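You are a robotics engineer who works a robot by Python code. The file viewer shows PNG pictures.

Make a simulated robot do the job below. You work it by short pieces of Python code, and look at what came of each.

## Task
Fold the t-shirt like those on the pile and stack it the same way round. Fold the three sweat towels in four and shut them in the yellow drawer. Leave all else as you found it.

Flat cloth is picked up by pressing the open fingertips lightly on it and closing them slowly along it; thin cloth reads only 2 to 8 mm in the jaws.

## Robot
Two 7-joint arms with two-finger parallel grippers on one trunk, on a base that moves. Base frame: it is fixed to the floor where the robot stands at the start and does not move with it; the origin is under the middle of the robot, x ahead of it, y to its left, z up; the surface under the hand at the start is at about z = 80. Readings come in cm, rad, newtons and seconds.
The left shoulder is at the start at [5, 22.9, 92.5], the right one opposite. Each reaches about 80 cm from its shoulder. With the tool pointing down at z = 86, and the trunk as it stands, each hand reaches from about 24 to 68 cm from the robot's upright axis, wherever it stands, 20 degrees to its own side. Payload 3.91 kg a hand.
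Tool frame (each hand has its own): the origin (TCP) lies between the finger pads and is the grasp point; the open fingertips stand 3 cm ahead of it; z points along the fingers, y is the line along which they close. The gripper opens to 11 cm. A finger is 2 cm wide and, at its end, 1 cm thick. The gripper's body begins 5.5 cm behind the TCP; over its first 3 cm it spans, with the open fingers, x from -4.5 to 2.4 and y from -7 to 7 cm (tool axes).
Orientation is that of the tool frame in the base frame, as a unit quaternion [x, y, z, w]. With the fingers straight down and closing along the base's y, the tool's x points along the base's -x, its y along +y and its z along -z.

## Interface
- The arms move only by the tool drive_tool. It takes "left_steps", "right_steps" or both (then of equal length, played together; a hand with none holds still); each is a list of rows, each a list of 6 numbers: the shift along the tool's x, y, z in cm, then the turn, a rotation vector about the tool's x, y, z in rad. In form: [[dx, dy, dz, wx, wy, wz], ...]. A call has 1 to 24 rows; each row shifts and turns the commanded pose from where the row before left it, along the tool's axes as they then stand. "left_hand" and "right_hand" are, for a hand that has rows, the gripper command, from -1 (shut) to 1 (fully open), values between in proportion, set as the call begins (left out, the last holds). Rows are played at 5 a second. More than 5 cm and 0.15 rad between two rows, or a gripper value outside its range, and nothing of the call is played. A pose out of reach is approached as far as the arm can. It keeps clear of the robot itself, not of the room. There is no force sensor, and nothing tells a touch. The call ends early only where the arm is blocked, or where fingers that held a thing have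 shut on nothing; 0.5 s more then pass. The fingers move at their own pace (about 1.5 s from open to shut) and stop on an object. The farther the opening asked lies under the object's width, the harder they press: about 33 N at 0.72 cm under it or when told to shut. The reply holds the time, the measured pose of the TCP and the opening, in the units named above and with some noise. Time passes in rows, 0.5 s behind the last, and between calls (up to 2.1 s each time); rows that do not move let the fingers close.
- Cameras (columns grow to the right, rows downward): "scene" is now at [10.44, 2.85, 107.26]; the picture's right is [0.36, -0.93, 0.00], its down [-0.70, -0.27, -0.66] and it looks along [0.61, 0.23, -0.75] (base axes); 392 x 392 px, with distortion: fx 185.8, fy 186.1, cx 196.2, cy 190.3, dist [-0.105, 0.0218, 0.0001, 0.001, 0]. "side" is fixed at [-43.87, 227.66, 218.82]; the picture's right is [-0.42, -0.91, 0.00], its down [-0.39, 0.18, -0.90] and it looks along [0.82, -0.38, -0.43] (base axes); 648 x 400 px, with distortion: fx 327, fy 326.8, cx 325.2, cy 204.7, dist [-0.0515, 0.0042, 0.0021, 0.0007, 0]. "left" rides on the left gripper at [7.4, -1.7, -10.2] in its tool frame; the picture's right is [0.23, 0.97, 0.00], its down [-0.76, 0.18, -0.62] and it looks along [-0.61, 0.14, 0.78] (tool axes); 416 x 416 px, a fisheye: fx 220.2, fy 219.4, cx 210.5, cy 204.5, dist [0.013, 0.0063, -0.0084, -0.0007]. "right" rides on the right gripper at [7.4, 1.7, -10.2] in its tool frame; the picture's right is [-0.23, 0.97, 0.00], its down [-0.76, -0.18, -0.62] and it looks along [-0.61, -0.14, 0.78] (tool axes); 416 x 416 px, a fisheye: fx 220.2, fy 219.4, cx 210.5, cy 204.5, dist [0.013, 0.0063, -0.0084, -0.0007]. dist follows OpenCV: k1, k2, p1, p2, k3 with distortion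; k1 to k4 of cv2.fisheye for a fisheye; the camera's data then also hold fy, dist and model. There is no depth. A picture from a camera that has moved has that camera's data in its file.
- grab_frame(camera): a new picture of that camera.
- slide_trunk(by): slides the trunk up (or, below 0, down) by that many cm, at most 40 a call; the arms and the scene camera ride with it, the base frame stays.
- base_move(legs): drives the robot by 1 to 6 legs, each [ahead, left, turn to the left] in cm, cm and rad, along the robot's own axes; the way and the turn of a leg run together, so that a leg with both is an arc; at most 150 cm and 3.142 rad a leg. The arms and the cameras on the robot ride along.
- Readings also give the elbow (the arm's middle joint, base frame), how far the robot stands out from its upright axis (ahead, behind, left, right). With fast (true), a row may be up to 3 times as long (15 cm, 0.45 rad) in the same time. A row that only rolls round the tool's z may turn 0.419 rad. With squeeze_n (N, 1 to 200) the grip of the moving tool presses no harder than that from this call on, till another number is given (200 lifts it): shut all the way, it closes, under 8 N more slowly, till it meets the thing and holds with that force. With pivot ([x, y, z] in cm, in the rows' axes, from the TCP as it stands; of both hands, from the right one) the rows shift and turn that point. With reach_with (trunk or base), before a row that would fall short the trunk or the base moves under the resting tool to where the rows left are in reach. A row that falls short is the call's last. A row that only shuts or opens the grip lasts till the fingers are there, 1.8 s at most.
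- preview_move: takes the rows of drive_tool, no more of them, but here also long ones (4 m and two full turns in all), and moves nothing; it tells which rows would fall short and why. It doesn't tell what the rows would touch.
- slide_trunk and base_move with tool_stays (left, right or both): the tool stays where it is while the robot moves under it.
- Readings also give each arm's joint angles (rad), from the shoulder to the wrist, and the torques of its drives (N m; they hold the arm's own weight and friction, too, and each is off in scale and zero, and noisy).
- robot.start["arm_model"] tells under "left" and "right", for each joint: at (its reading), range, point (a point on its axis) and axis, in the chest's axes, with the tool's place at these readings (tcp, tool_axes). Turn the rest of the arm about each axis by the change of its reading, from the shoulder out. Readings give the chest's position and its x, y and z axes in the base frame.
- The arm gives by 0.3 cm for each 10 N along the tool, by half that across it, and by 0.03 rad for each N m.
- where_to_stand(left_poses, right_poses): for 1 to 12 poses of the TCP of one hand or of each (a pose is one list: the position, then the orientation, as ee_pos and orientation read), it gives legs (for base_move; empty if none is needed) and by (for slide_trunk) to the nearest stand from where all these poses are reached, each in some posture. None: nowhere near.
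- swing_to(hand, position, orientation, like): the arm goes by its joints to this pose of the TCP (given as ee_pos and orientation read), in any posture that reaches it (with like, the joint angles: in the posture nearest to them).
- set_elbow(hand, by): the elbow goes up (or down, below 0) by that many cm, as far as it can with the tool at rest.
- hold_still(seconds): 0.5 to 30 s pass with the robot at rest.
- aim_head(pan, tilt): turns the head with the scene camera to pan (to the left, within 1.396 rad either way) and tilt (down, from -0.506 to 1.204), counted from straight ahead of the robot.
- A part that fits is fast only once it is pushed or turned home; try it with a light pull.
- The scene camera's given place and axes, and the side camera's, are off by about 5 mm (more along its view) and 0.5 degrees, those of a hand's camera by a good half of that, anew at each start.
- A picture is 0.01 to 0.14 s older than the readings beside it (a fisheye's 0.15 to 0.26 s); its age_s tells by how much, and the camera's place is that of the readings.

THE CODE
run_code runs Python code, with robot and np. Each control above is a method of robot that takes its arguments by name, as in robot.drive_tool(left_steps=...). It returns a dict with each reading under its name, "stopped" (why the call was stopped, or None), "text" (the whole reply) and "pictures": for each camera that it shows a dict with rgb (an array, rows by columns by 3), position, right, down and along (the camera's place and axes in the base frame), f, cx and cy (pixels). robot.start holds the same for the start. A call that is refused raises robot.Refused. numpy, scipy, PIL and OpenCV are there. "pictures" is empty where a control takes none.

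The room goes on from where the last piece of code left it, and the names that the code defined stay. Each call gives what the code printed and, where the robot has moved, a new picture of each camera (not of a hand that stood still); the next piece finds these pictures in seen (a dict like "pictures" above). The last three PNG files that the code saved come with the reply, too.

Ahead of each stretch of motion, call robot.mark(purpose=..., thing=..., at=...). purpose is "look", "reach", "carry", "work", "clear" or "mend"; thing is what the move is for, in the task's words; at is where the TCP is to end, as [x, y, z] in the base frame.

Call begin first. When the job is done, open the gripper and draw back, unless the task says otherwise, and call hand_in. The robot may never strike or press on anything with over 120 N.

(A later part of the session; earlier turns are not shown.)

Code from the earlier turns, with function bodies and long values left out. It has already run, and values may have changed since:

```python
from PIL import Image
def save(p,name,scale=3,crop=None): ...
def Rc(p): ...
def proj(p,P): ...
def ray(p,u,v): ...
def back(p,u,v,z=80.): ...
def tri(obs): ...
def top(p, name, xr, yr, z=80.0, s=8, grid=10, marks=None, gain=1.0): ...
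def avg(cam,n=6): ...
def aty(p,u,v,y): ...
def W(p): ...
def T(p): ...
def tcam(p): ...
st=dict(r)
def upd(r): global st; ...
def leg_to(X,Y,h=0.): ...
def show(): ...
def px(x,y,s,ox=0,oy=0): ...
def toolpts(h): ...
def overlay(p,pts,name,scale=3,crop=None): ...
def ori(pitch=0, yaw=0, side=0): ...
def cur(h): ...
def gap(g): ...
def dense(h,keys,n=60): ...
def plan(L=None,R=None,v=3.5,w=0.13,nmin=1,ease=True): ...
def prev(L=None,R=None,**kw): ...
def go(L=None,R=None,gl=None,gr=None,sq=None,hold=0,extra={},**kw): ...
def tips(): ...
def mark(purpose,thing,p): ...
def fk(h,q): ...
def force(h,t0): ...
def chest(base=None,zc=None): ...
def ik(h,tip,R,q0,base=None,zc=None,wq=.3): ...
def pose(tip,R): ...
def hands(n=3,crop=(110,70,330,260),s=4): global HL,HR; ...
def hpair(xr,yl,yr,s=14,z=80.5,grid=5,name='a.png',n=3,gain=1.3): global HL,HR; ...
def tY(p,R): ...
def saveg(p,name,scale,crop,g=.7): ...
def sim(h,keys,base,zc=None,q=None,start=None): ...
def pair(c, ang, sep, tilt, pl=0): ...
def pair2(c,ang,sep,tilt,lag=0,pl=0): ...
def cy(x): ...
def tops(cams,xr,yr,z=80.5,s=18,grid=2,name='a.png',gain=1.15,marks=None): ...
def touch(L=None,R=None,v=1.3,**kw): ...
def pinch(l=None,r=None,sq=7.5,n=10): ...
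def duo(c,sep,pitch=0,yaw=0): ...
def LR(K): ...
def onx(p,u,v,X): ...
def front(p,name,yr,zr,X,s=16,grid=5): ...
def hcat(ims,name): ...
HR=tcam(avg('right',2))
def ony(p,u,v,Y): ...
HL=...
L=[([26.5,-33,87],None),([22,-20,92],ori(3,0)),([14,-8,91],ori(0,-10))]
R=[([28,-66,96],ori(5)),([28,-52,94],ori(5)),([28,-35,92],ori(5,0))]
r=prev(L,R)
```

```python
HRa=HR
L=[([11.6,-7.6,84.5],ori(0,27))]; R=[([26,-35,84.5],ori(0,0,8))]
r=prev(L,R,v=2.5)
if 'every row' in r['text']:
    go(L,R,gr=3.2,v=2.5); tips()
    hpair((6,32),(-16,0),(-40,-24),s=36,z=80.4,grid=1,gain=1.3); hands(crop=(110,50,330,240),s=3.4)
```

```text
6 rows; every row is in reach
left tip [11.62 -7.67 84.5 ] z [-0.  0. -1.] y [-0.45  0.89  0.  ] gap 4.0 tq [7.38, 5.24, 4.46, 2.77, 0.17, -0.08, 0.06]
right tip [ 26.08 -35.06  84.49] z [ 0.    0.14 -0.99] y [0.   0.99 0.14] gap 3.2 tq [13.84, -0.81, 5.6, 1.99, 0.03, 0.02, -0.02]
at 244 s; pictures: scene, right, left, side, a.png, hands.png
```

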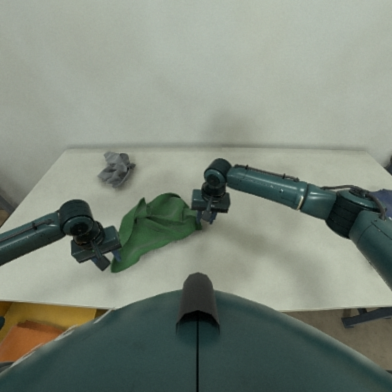

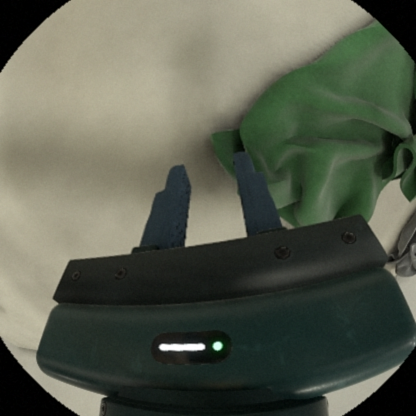

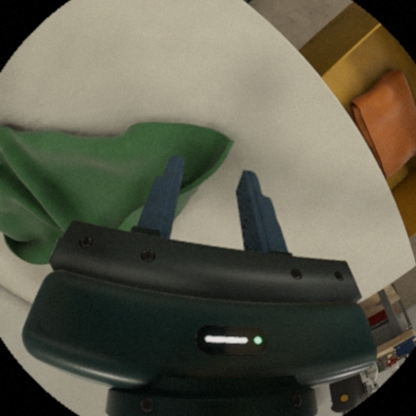

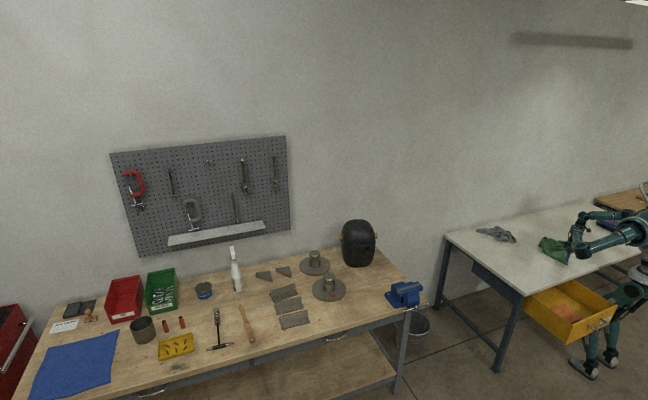

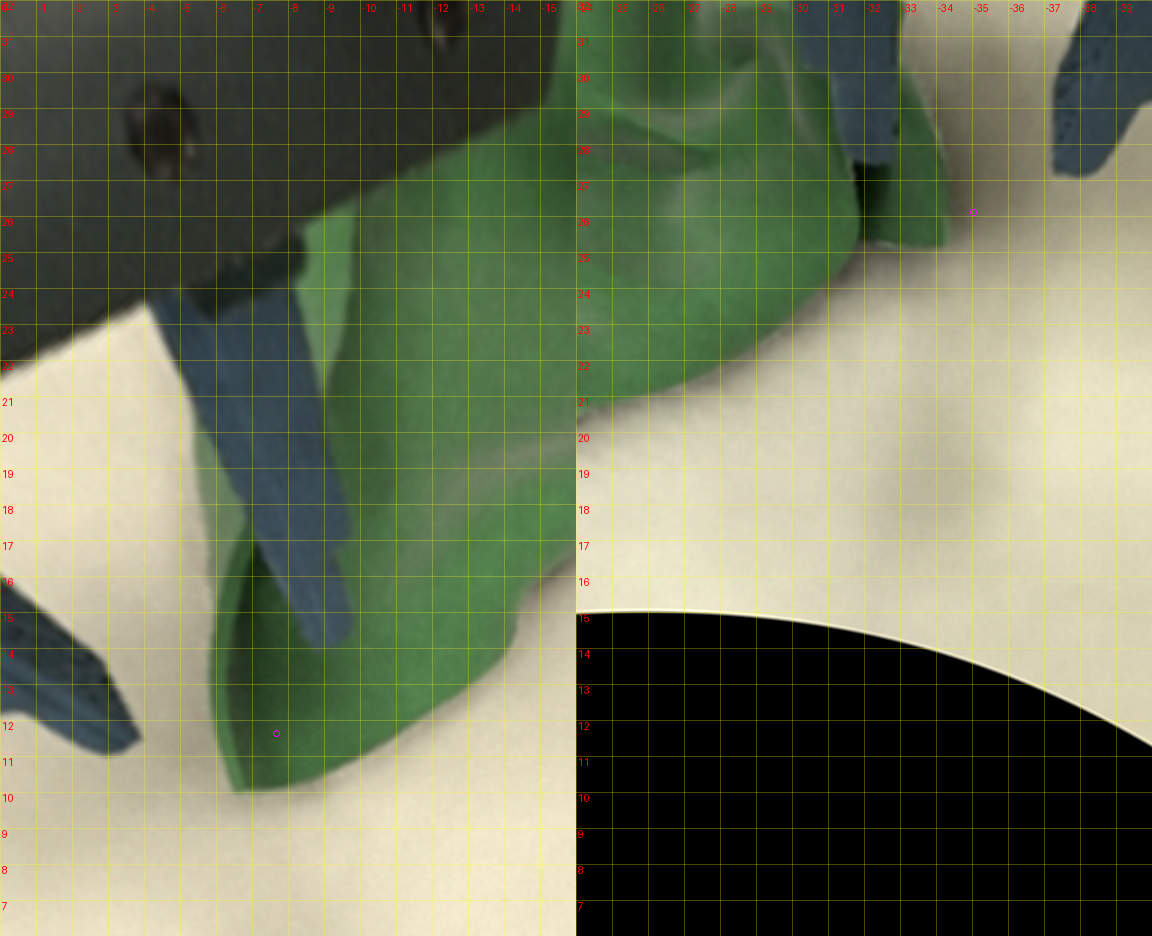

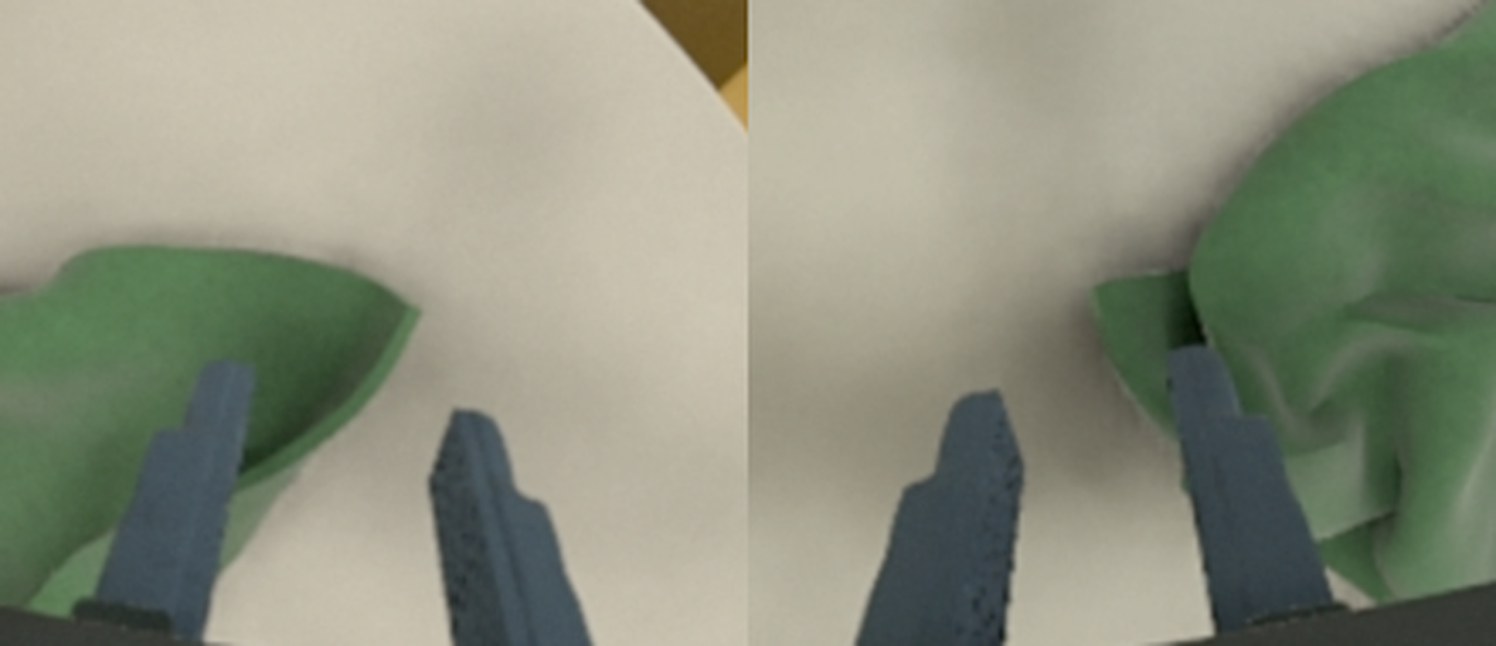

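```python
touch([([11.3,-7.15,82],ori(0,27)),([11.3,-7.15,80.2],None)],[([26.2,-34.7,81.3],ori(0,0,5)),([26.3,-34.0,79.95],ori(0,0,2))],v=1.2)
hands(s=3); Image.open('hands.png').save('a.png')
mark("work","green towel",[26,-33,83])
pinch(-0.6,1.1); hands(s=3)
```

```text
left tip [11.25 -7.16 80.3 ] over 0.1 F [0.  0.2 1.9]
right tip [ 26.27 -33.91  80.47] over 0.52 F [ 0.5 -1.4  9.5]
gaps 0.78 0.83
at 248 s; pictures: scene, right, left, side, a.png, hands.png
```

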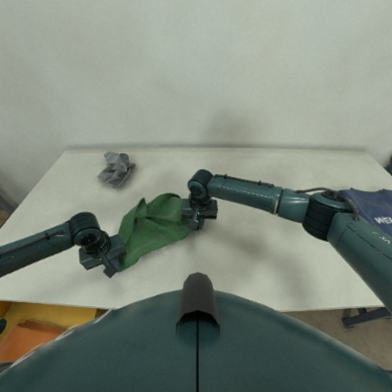

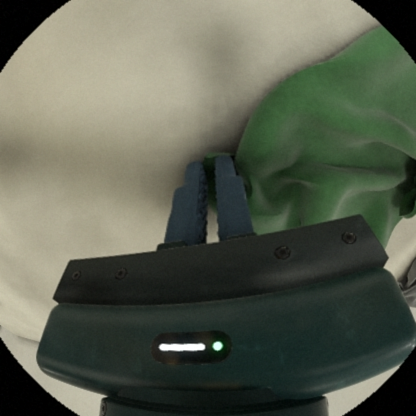

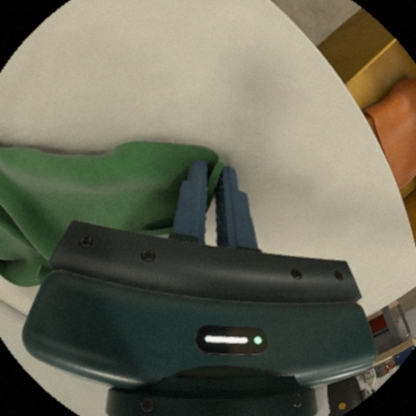

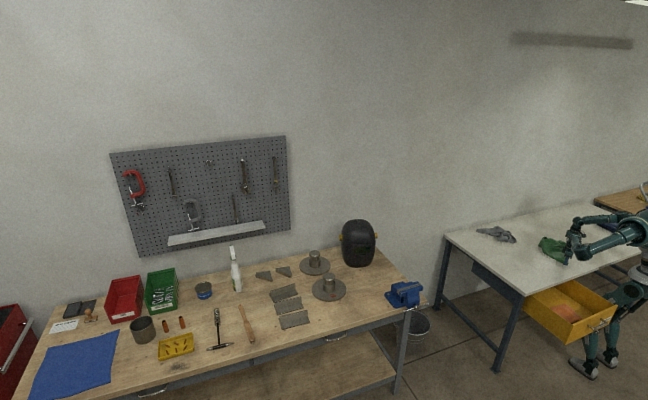

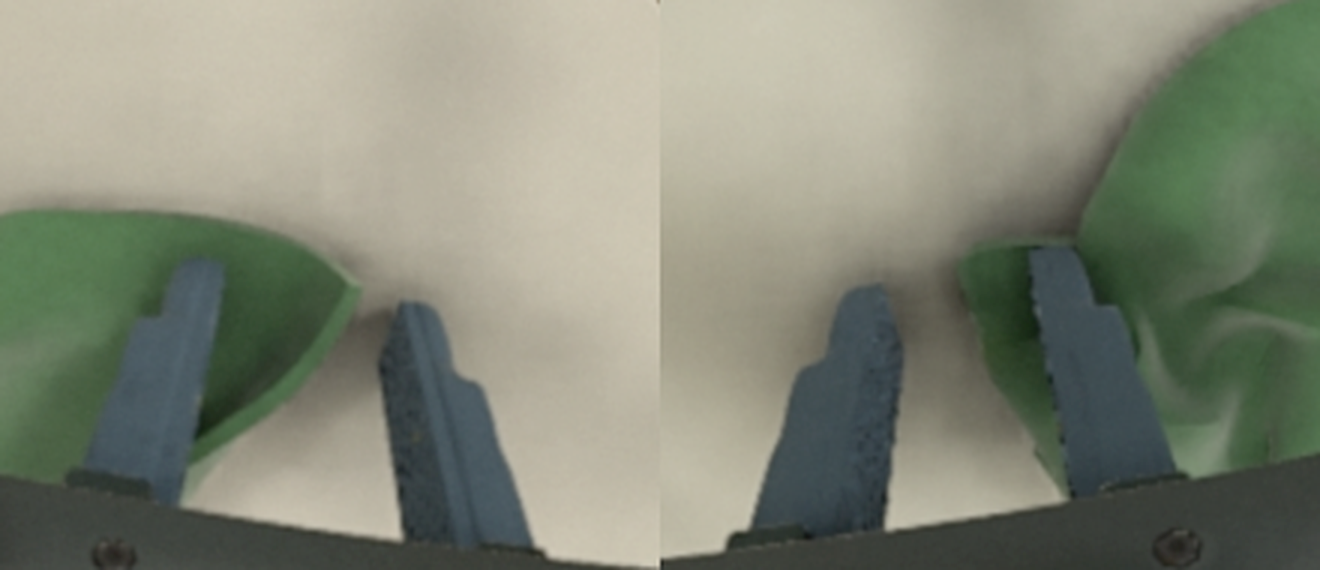

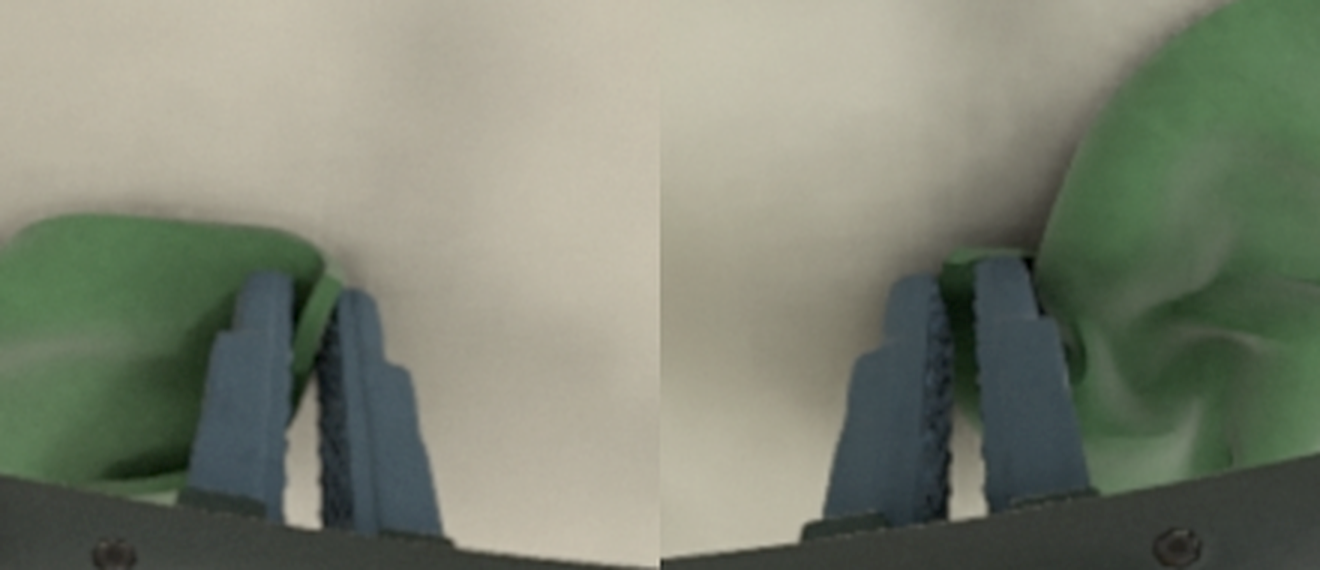

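```python
upd(robot.drive_tool(left_steps=[[0]*6]*4,right_steps=[[0,.05,0,0,0,0]]*4,left_hand=-1,right_hand=-1,squeeze_n=25)); tips()
go([([13,-8.5,85],ori(0,24))],[([26,-34,85],ori(0,5))],v=1.8); tips(); hands(n=2,s=3)
```

```text
left tip [11.58 -7.71 80.41] z [ 0. -0. -1.] y [-0.46  0.89 -0.  ] gap 0.3 tq [6.01, 5.94, 3.27, 2.23, -0.03, -0.11, 0.03]
right tip [ 26.26 -32.69  80.51] z [ 0.    0.04 -1.  ] y [-0.    1.    0.04] gap 0.57 tq [9.54, -1.68, 2.38, 0.77, 0.19, 0.12, 0.0]
left tip [13.   -8.51 84.85] z [-0.  0. -1.] y [-0.41  0.91  0.  ] gap 0.3 tq [8.46, 5.11, 4.22, 2.58, 0.07, 0.06, -0.07]
right tip [ 25.98 -33.93  84.61] z [-0.01  0.   -1.  ] y [-0.09  1.    0.  ] gap 0.3 tq [13.81, -1.18, 5.19, 2.24, -0.06, -0.01, -0.1]
at 251 s; pictures: scene, right, left, side, hands.png
```

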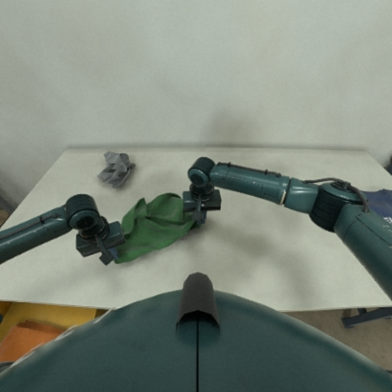

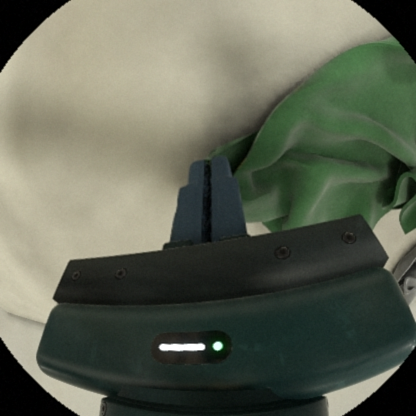

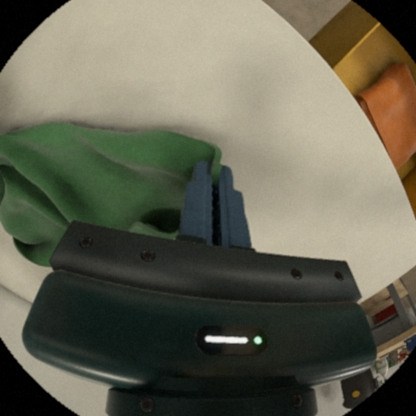

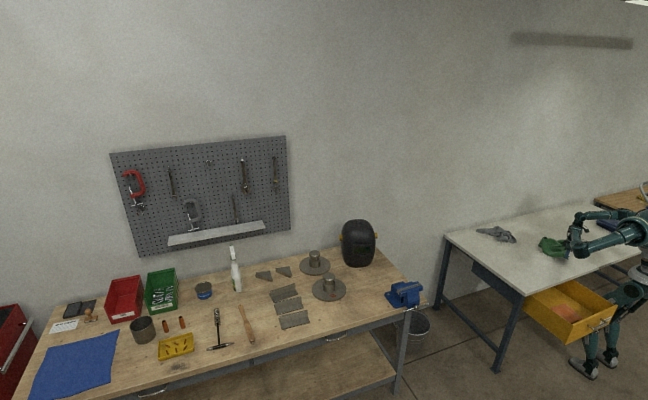

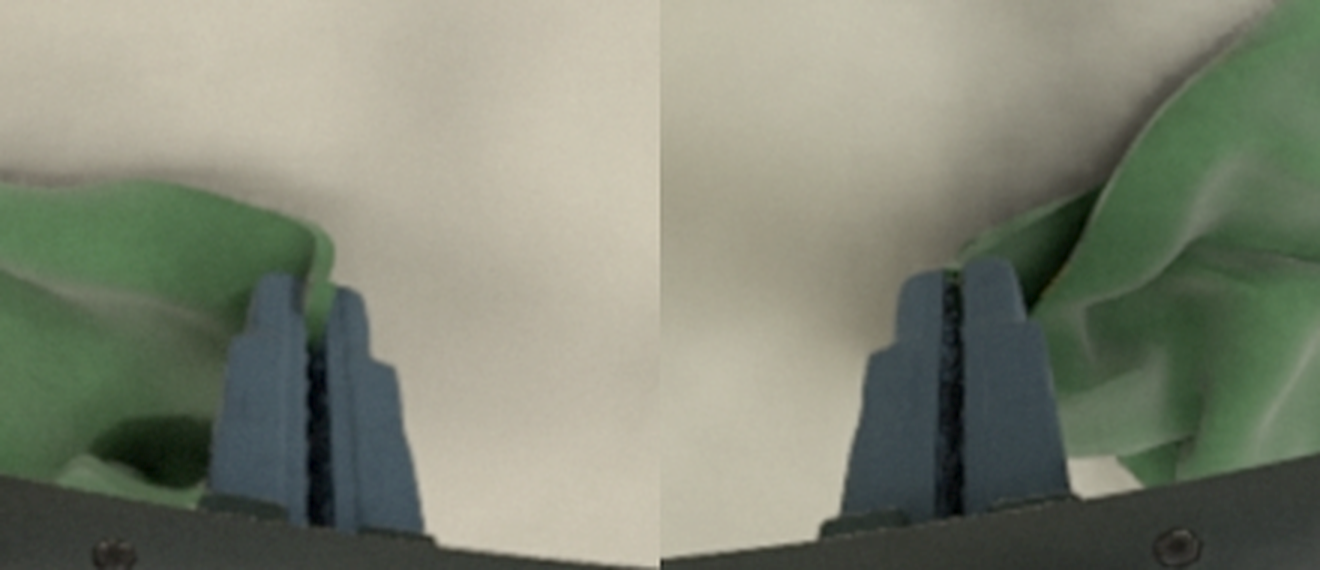

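```python
mark("work","green towel, spreading",[21,-48,120])
k=duo([21,-30,117],36,0)
L=[([17,-11,98],ori(0,12)),k[0]]; R=[([24,-40,98],ori(0,5)),k[1]]
r=prev(L,R,v=3)
if 'every row' in r['text']:
    go(L,R,v=3); tips()
    C=tcam(avg('scene',1)); HL=tcam(avg('left',1)); HR=tcam(avg('right',1)); C=tcam(avg('scene',2)); save(C,'a.png',4,(60,60,340,320)); hands(n=1,crop=(0,0,416,280),s=1.8)
```

```text
13 rows; every row is in reach
left tip [ 21.05 -12.51 117.04] z [ 0.   -0.02 -1.  ] y [-0.    1.   -0.02] gap 0.3 tq [11.95, 2.99, 3.46, -2.71, -1.53, -2.75, -0.16]
right tip [ 20.78 -47.31 117.09] z [ 0.01  0.02 -1.  ] y [-0.01  1.    0.02] gap 0.57 tq [12.51, 4.72, 3.49, -3.13, -1.31, -3.07, -0.09]
at 255 s; pictures: scene, right, left, side, a.png, hands.png
```

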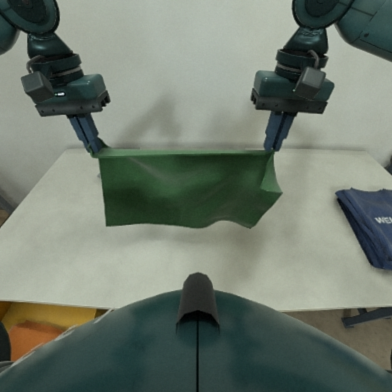

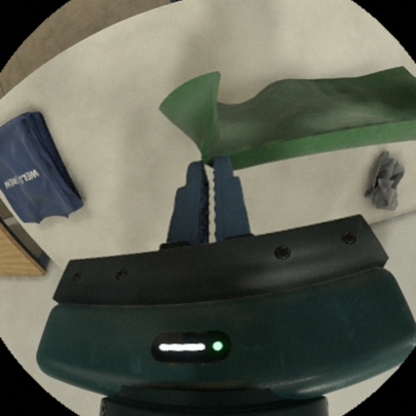

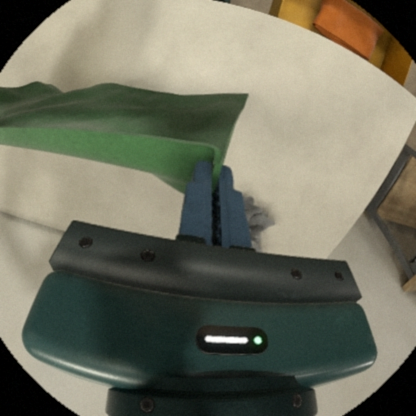

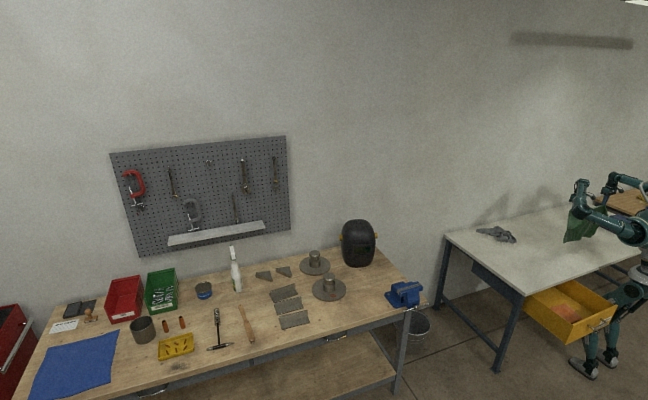

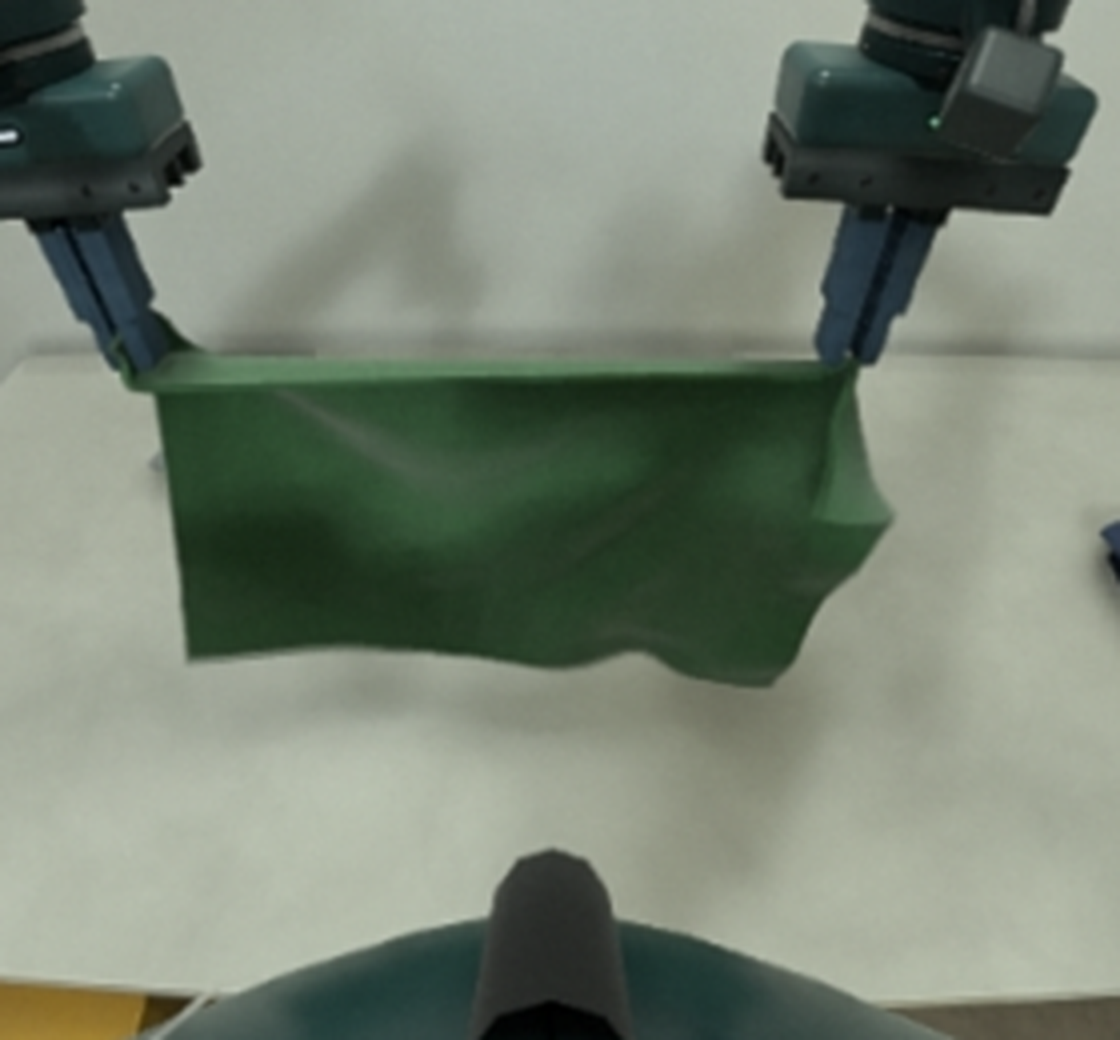

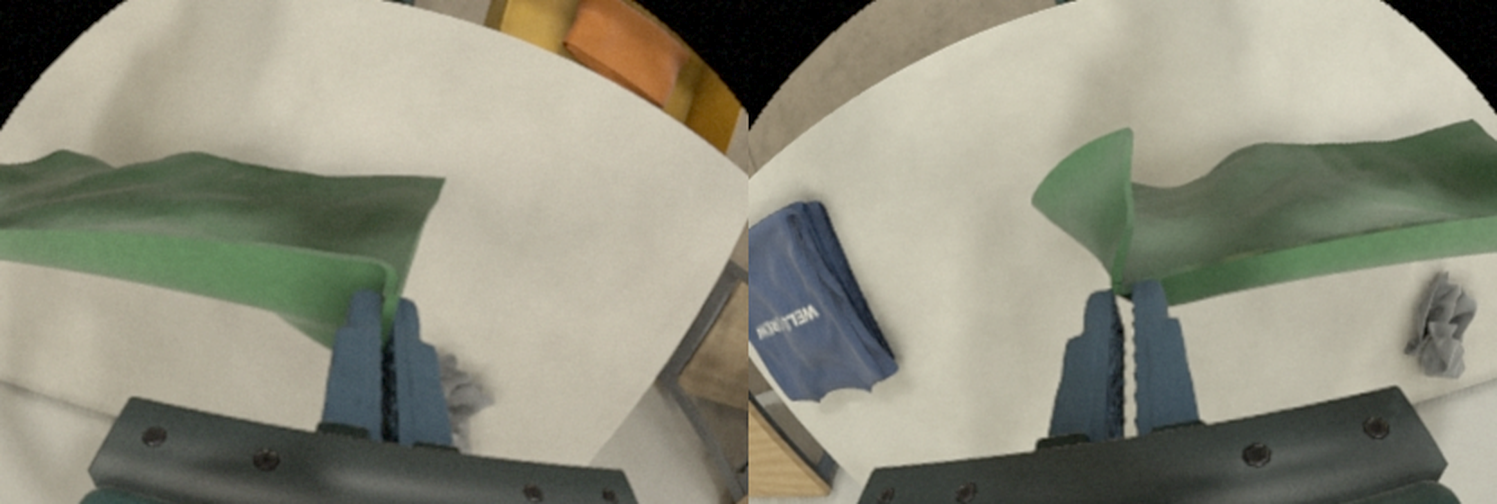

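```python
k=duo([18,-30,114],34.3,0)
go([k[0]],[k[1]],v=1.5); tips()
C=tcam(avg('scene',2)); HL=tcam(avg('left',2)); HR=tcam(avg('right',2))
save(C,'a.png',4,(60,80,340,320)); hands(n=1,crop=(0,0,416,280),s=1.8); S=tcam(avg('side',6)); save(S,'c.png',9,(540,170,640,270))
```

```text
left tip [ 18.03 -12.71 114.12] z [-0. -0. -1.] y [ 0.  1. -0.] gap 0.3 tq [10.31, 2.2, 3.48, -2.5, -1.18, -2.76, -0.16]
right tip [ 18.03 -47.32 114.07] z [-0.01  0.   -1.  ] y [-0.  1.  0.] gap 0.53 tq [10.56, 4.2, 3.21, -2.67, -1.03, -2.79, -0.01]
at 261 s; pictures: scene, right, left, side, a.png, hands.png, c.png
```

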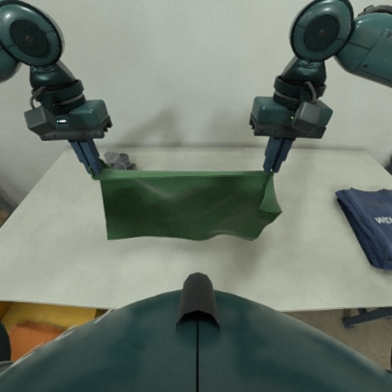

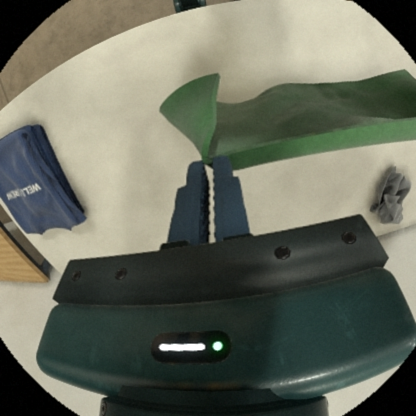

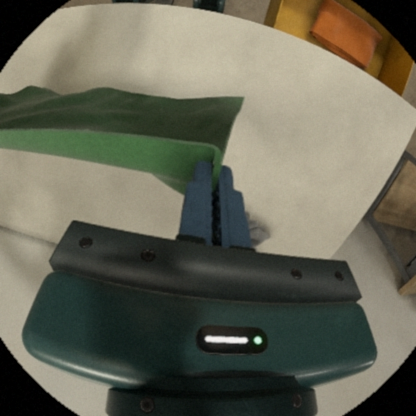

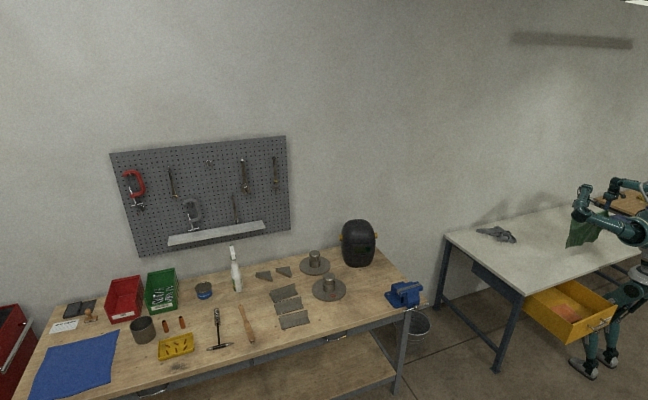

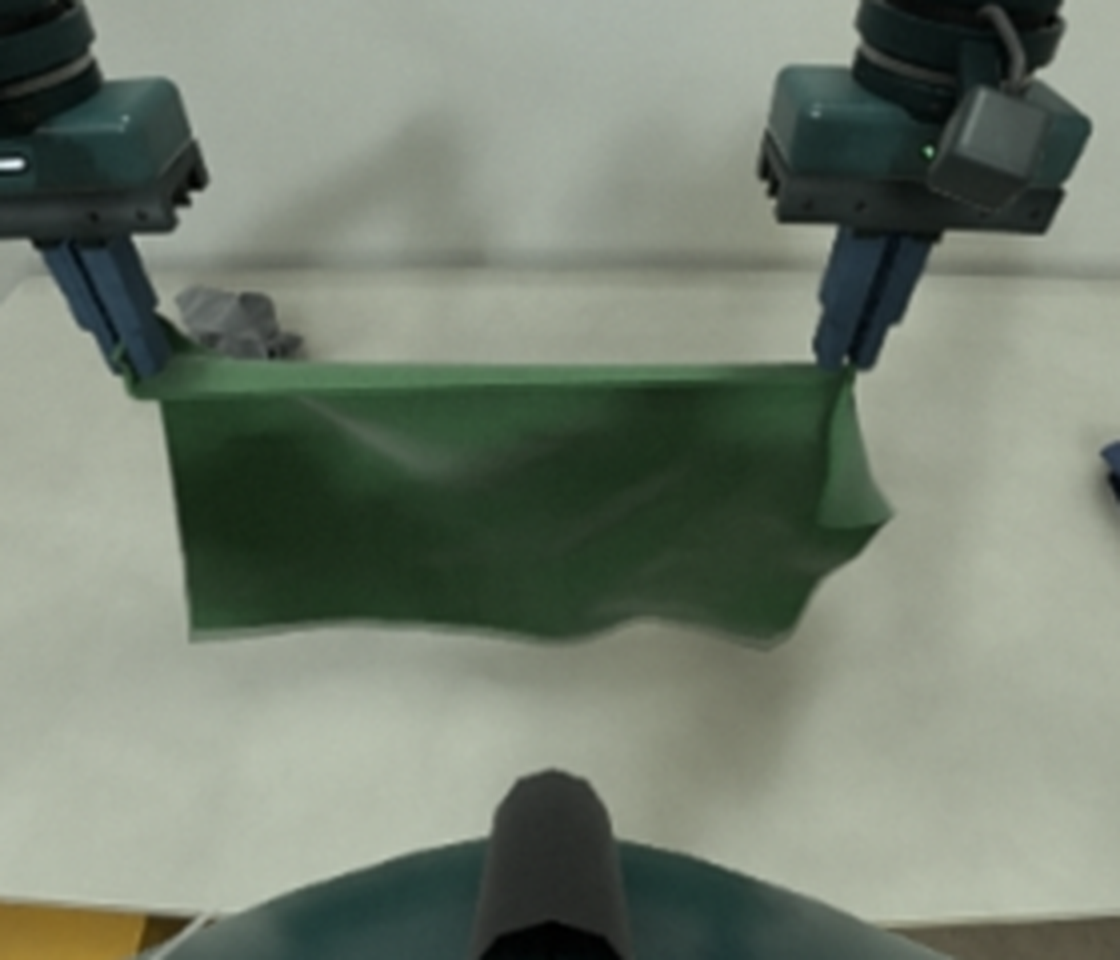

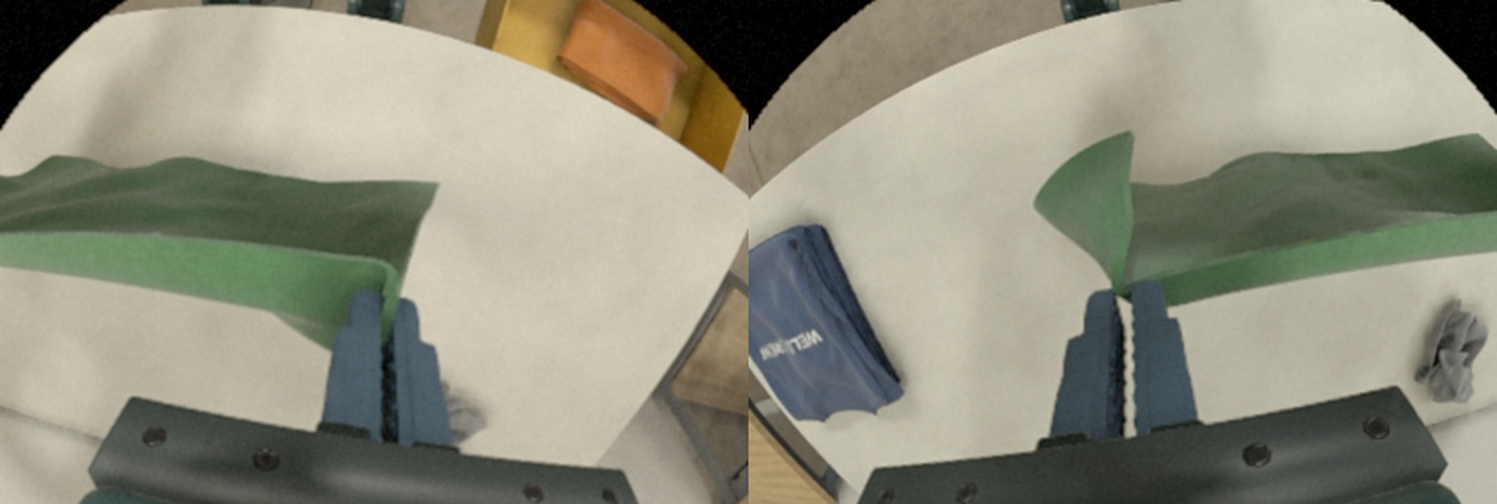

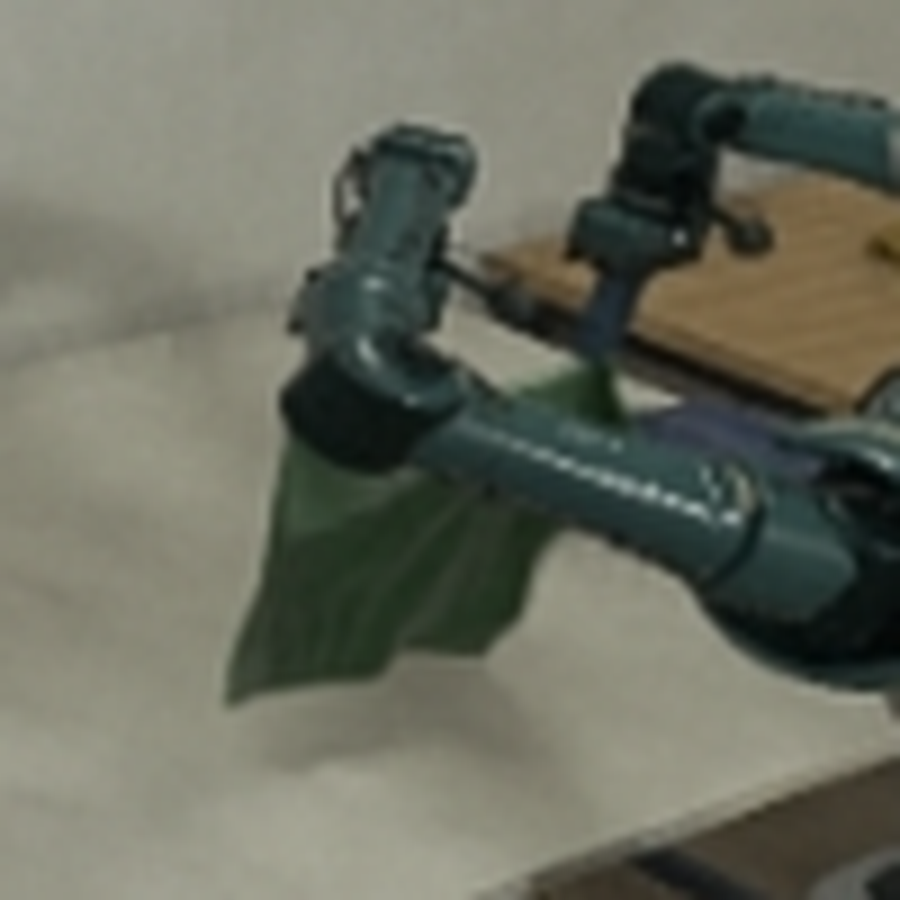

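```python
k=duo([15,-30,110],32.6,0)
go([k[0]],[k[1]],v=2); tips()
sep=np.linalg.norm(cur('left')[0]-cur('right')[0]); print(sep)
mark("work","green towel, first fold",[38,-47,98])
K=[duo([x,-30,z],sep,p) for x,z,p in [(16,106,0),(24,102.5,-3),(33,98,-3),(39,94.5,0)]]
L,R=LR(K); r=prev(L,R,v=2.3)
if 'every row' in r['text']:
    go(L,R,v=2.3); tips()
    C=tcam(avg('scene',3)); top(C,'a.png',(8,50),(-62,-2),s=18,grid=2,z=80.3,gain=1.3); hands(n=1,crop=(0,0,416,280),s=1.8)
```

```text
left tip [ 14.97 -13.37 109.93] z [-0.    0.01 -1.  ] y [-0.    1.    0.01] gap 0.3 tq [9.85, 1.21, 4.22, -1.34, -0.33, -1.38, -0.12]
right tip [ 15.08 -46.64 109.98] z [ 0.   -0.01 -1.  ] y [ 0.01  1.   -0.01] gap 0.32 tq [10.22, 1.79, 4.05, -1.63, -0.34, -1.4, -0.03]
33.275954172609694
15 rows; every row is in reach
left tip [ 39.06 -13.37  94.67] z [ 0.01  0.   -1.  ] y [0. 1. 0.] gap 0.3 tq [16.41, 4.28, 2.74, -2.17, -1.5, -0.85, -0.07]
right tip [ 38.93 -46.57  94.49] z [-0.  0. -1.] y [-0.  1.  0.] gap 0.35 tq [16.96, 4.93, 2.68, -2.2, -1.5, -0.89, -0.02]
at 268 s; pictures: scene, right, left, side, a.png, hands.png
```

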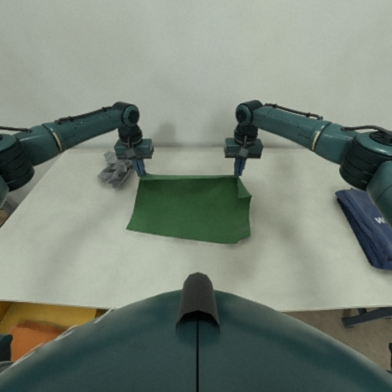

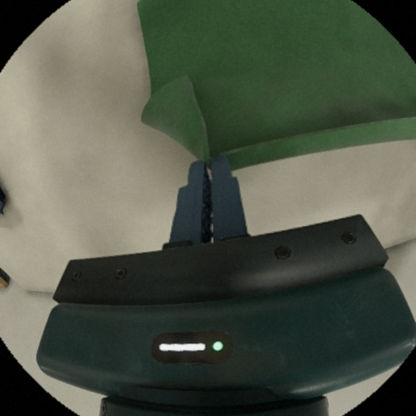

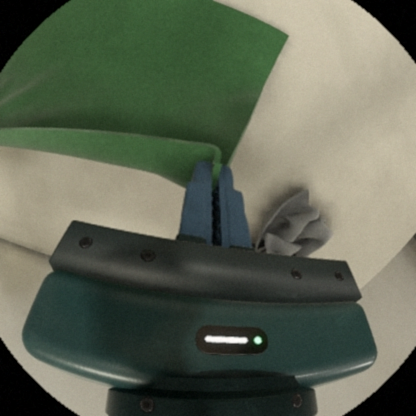

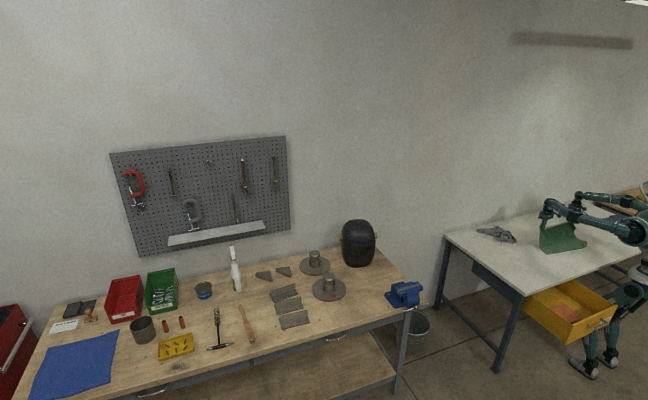

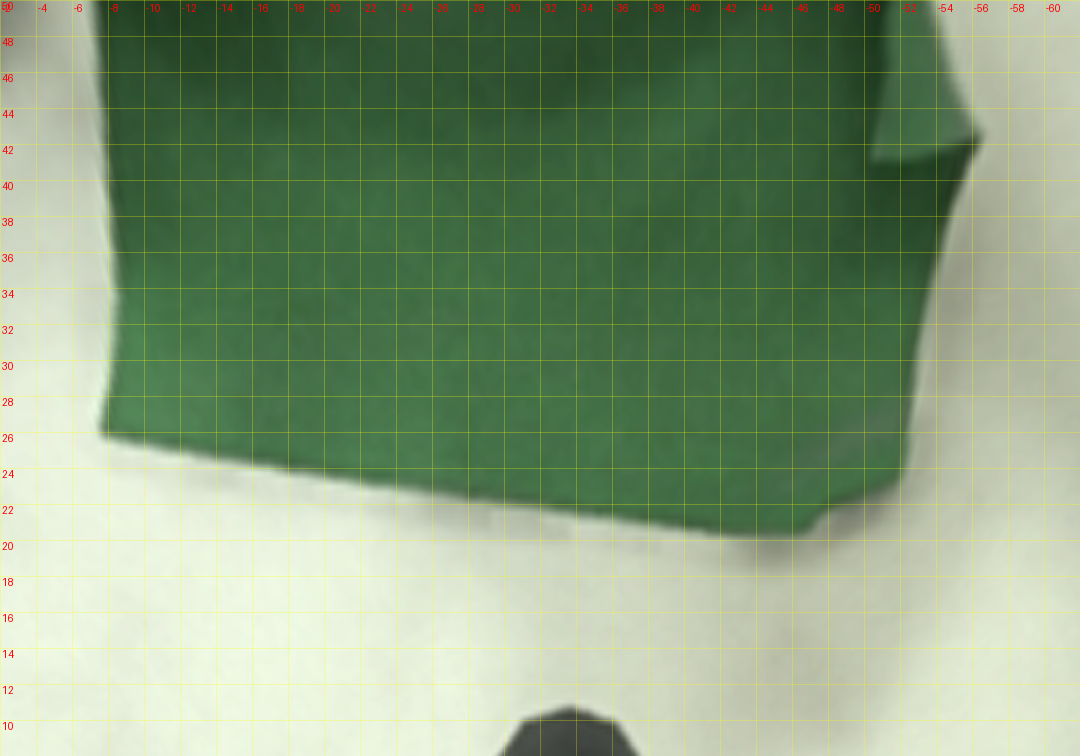

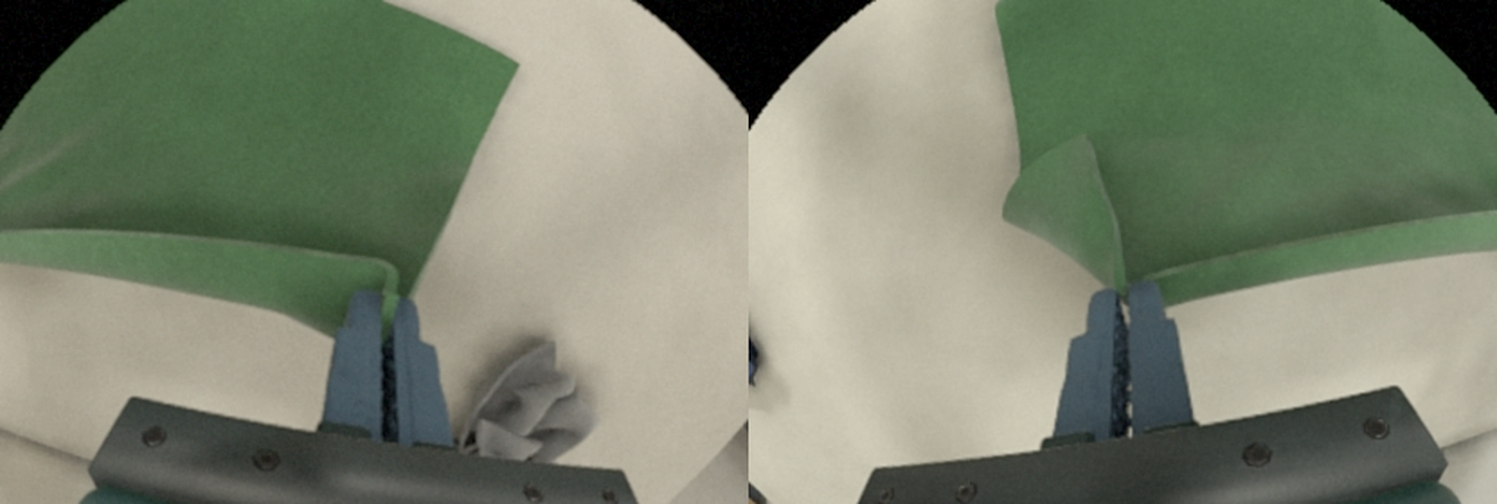

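```python
tips()
```

```text
left tip [ 39.06 -13.37  94.67] z [ 0.01  0.   -1.  ] y [0. 1. 0.] gap 0.3 tq [16.41, 4.28, 2.74, -2.17, -1.5, -0.85, -0.07]
right tip [ 38.93 -46.57  94.49] z [-0.  0. -1.] y [-0.  1.  0.] gap 0.35 tq [16.96, 4.93, 2.68, -2.2, -1.5, -0.89, -0.02]
at 268 s; pictures: none, as the robot has not moved
```

```python
SC=tcam(avg('scene',5)); SD=tcam(avg('side',5))
saveg(SC,'s.png',3,(60,60,392,392),.8)
top(SC,'a.png',(0,70),(-65,20),z=80.3,s=12,grid=5,gain=1.15,marks=[cur('left')[0],cur('right')[0]])
hands(3,(0,0,416,416),2)
print(SC['position'])
```

```text
[-10.25959517 -33.24901212 137.22      ]
at 268 s; pictures: s.png, a.png, hands.png
```

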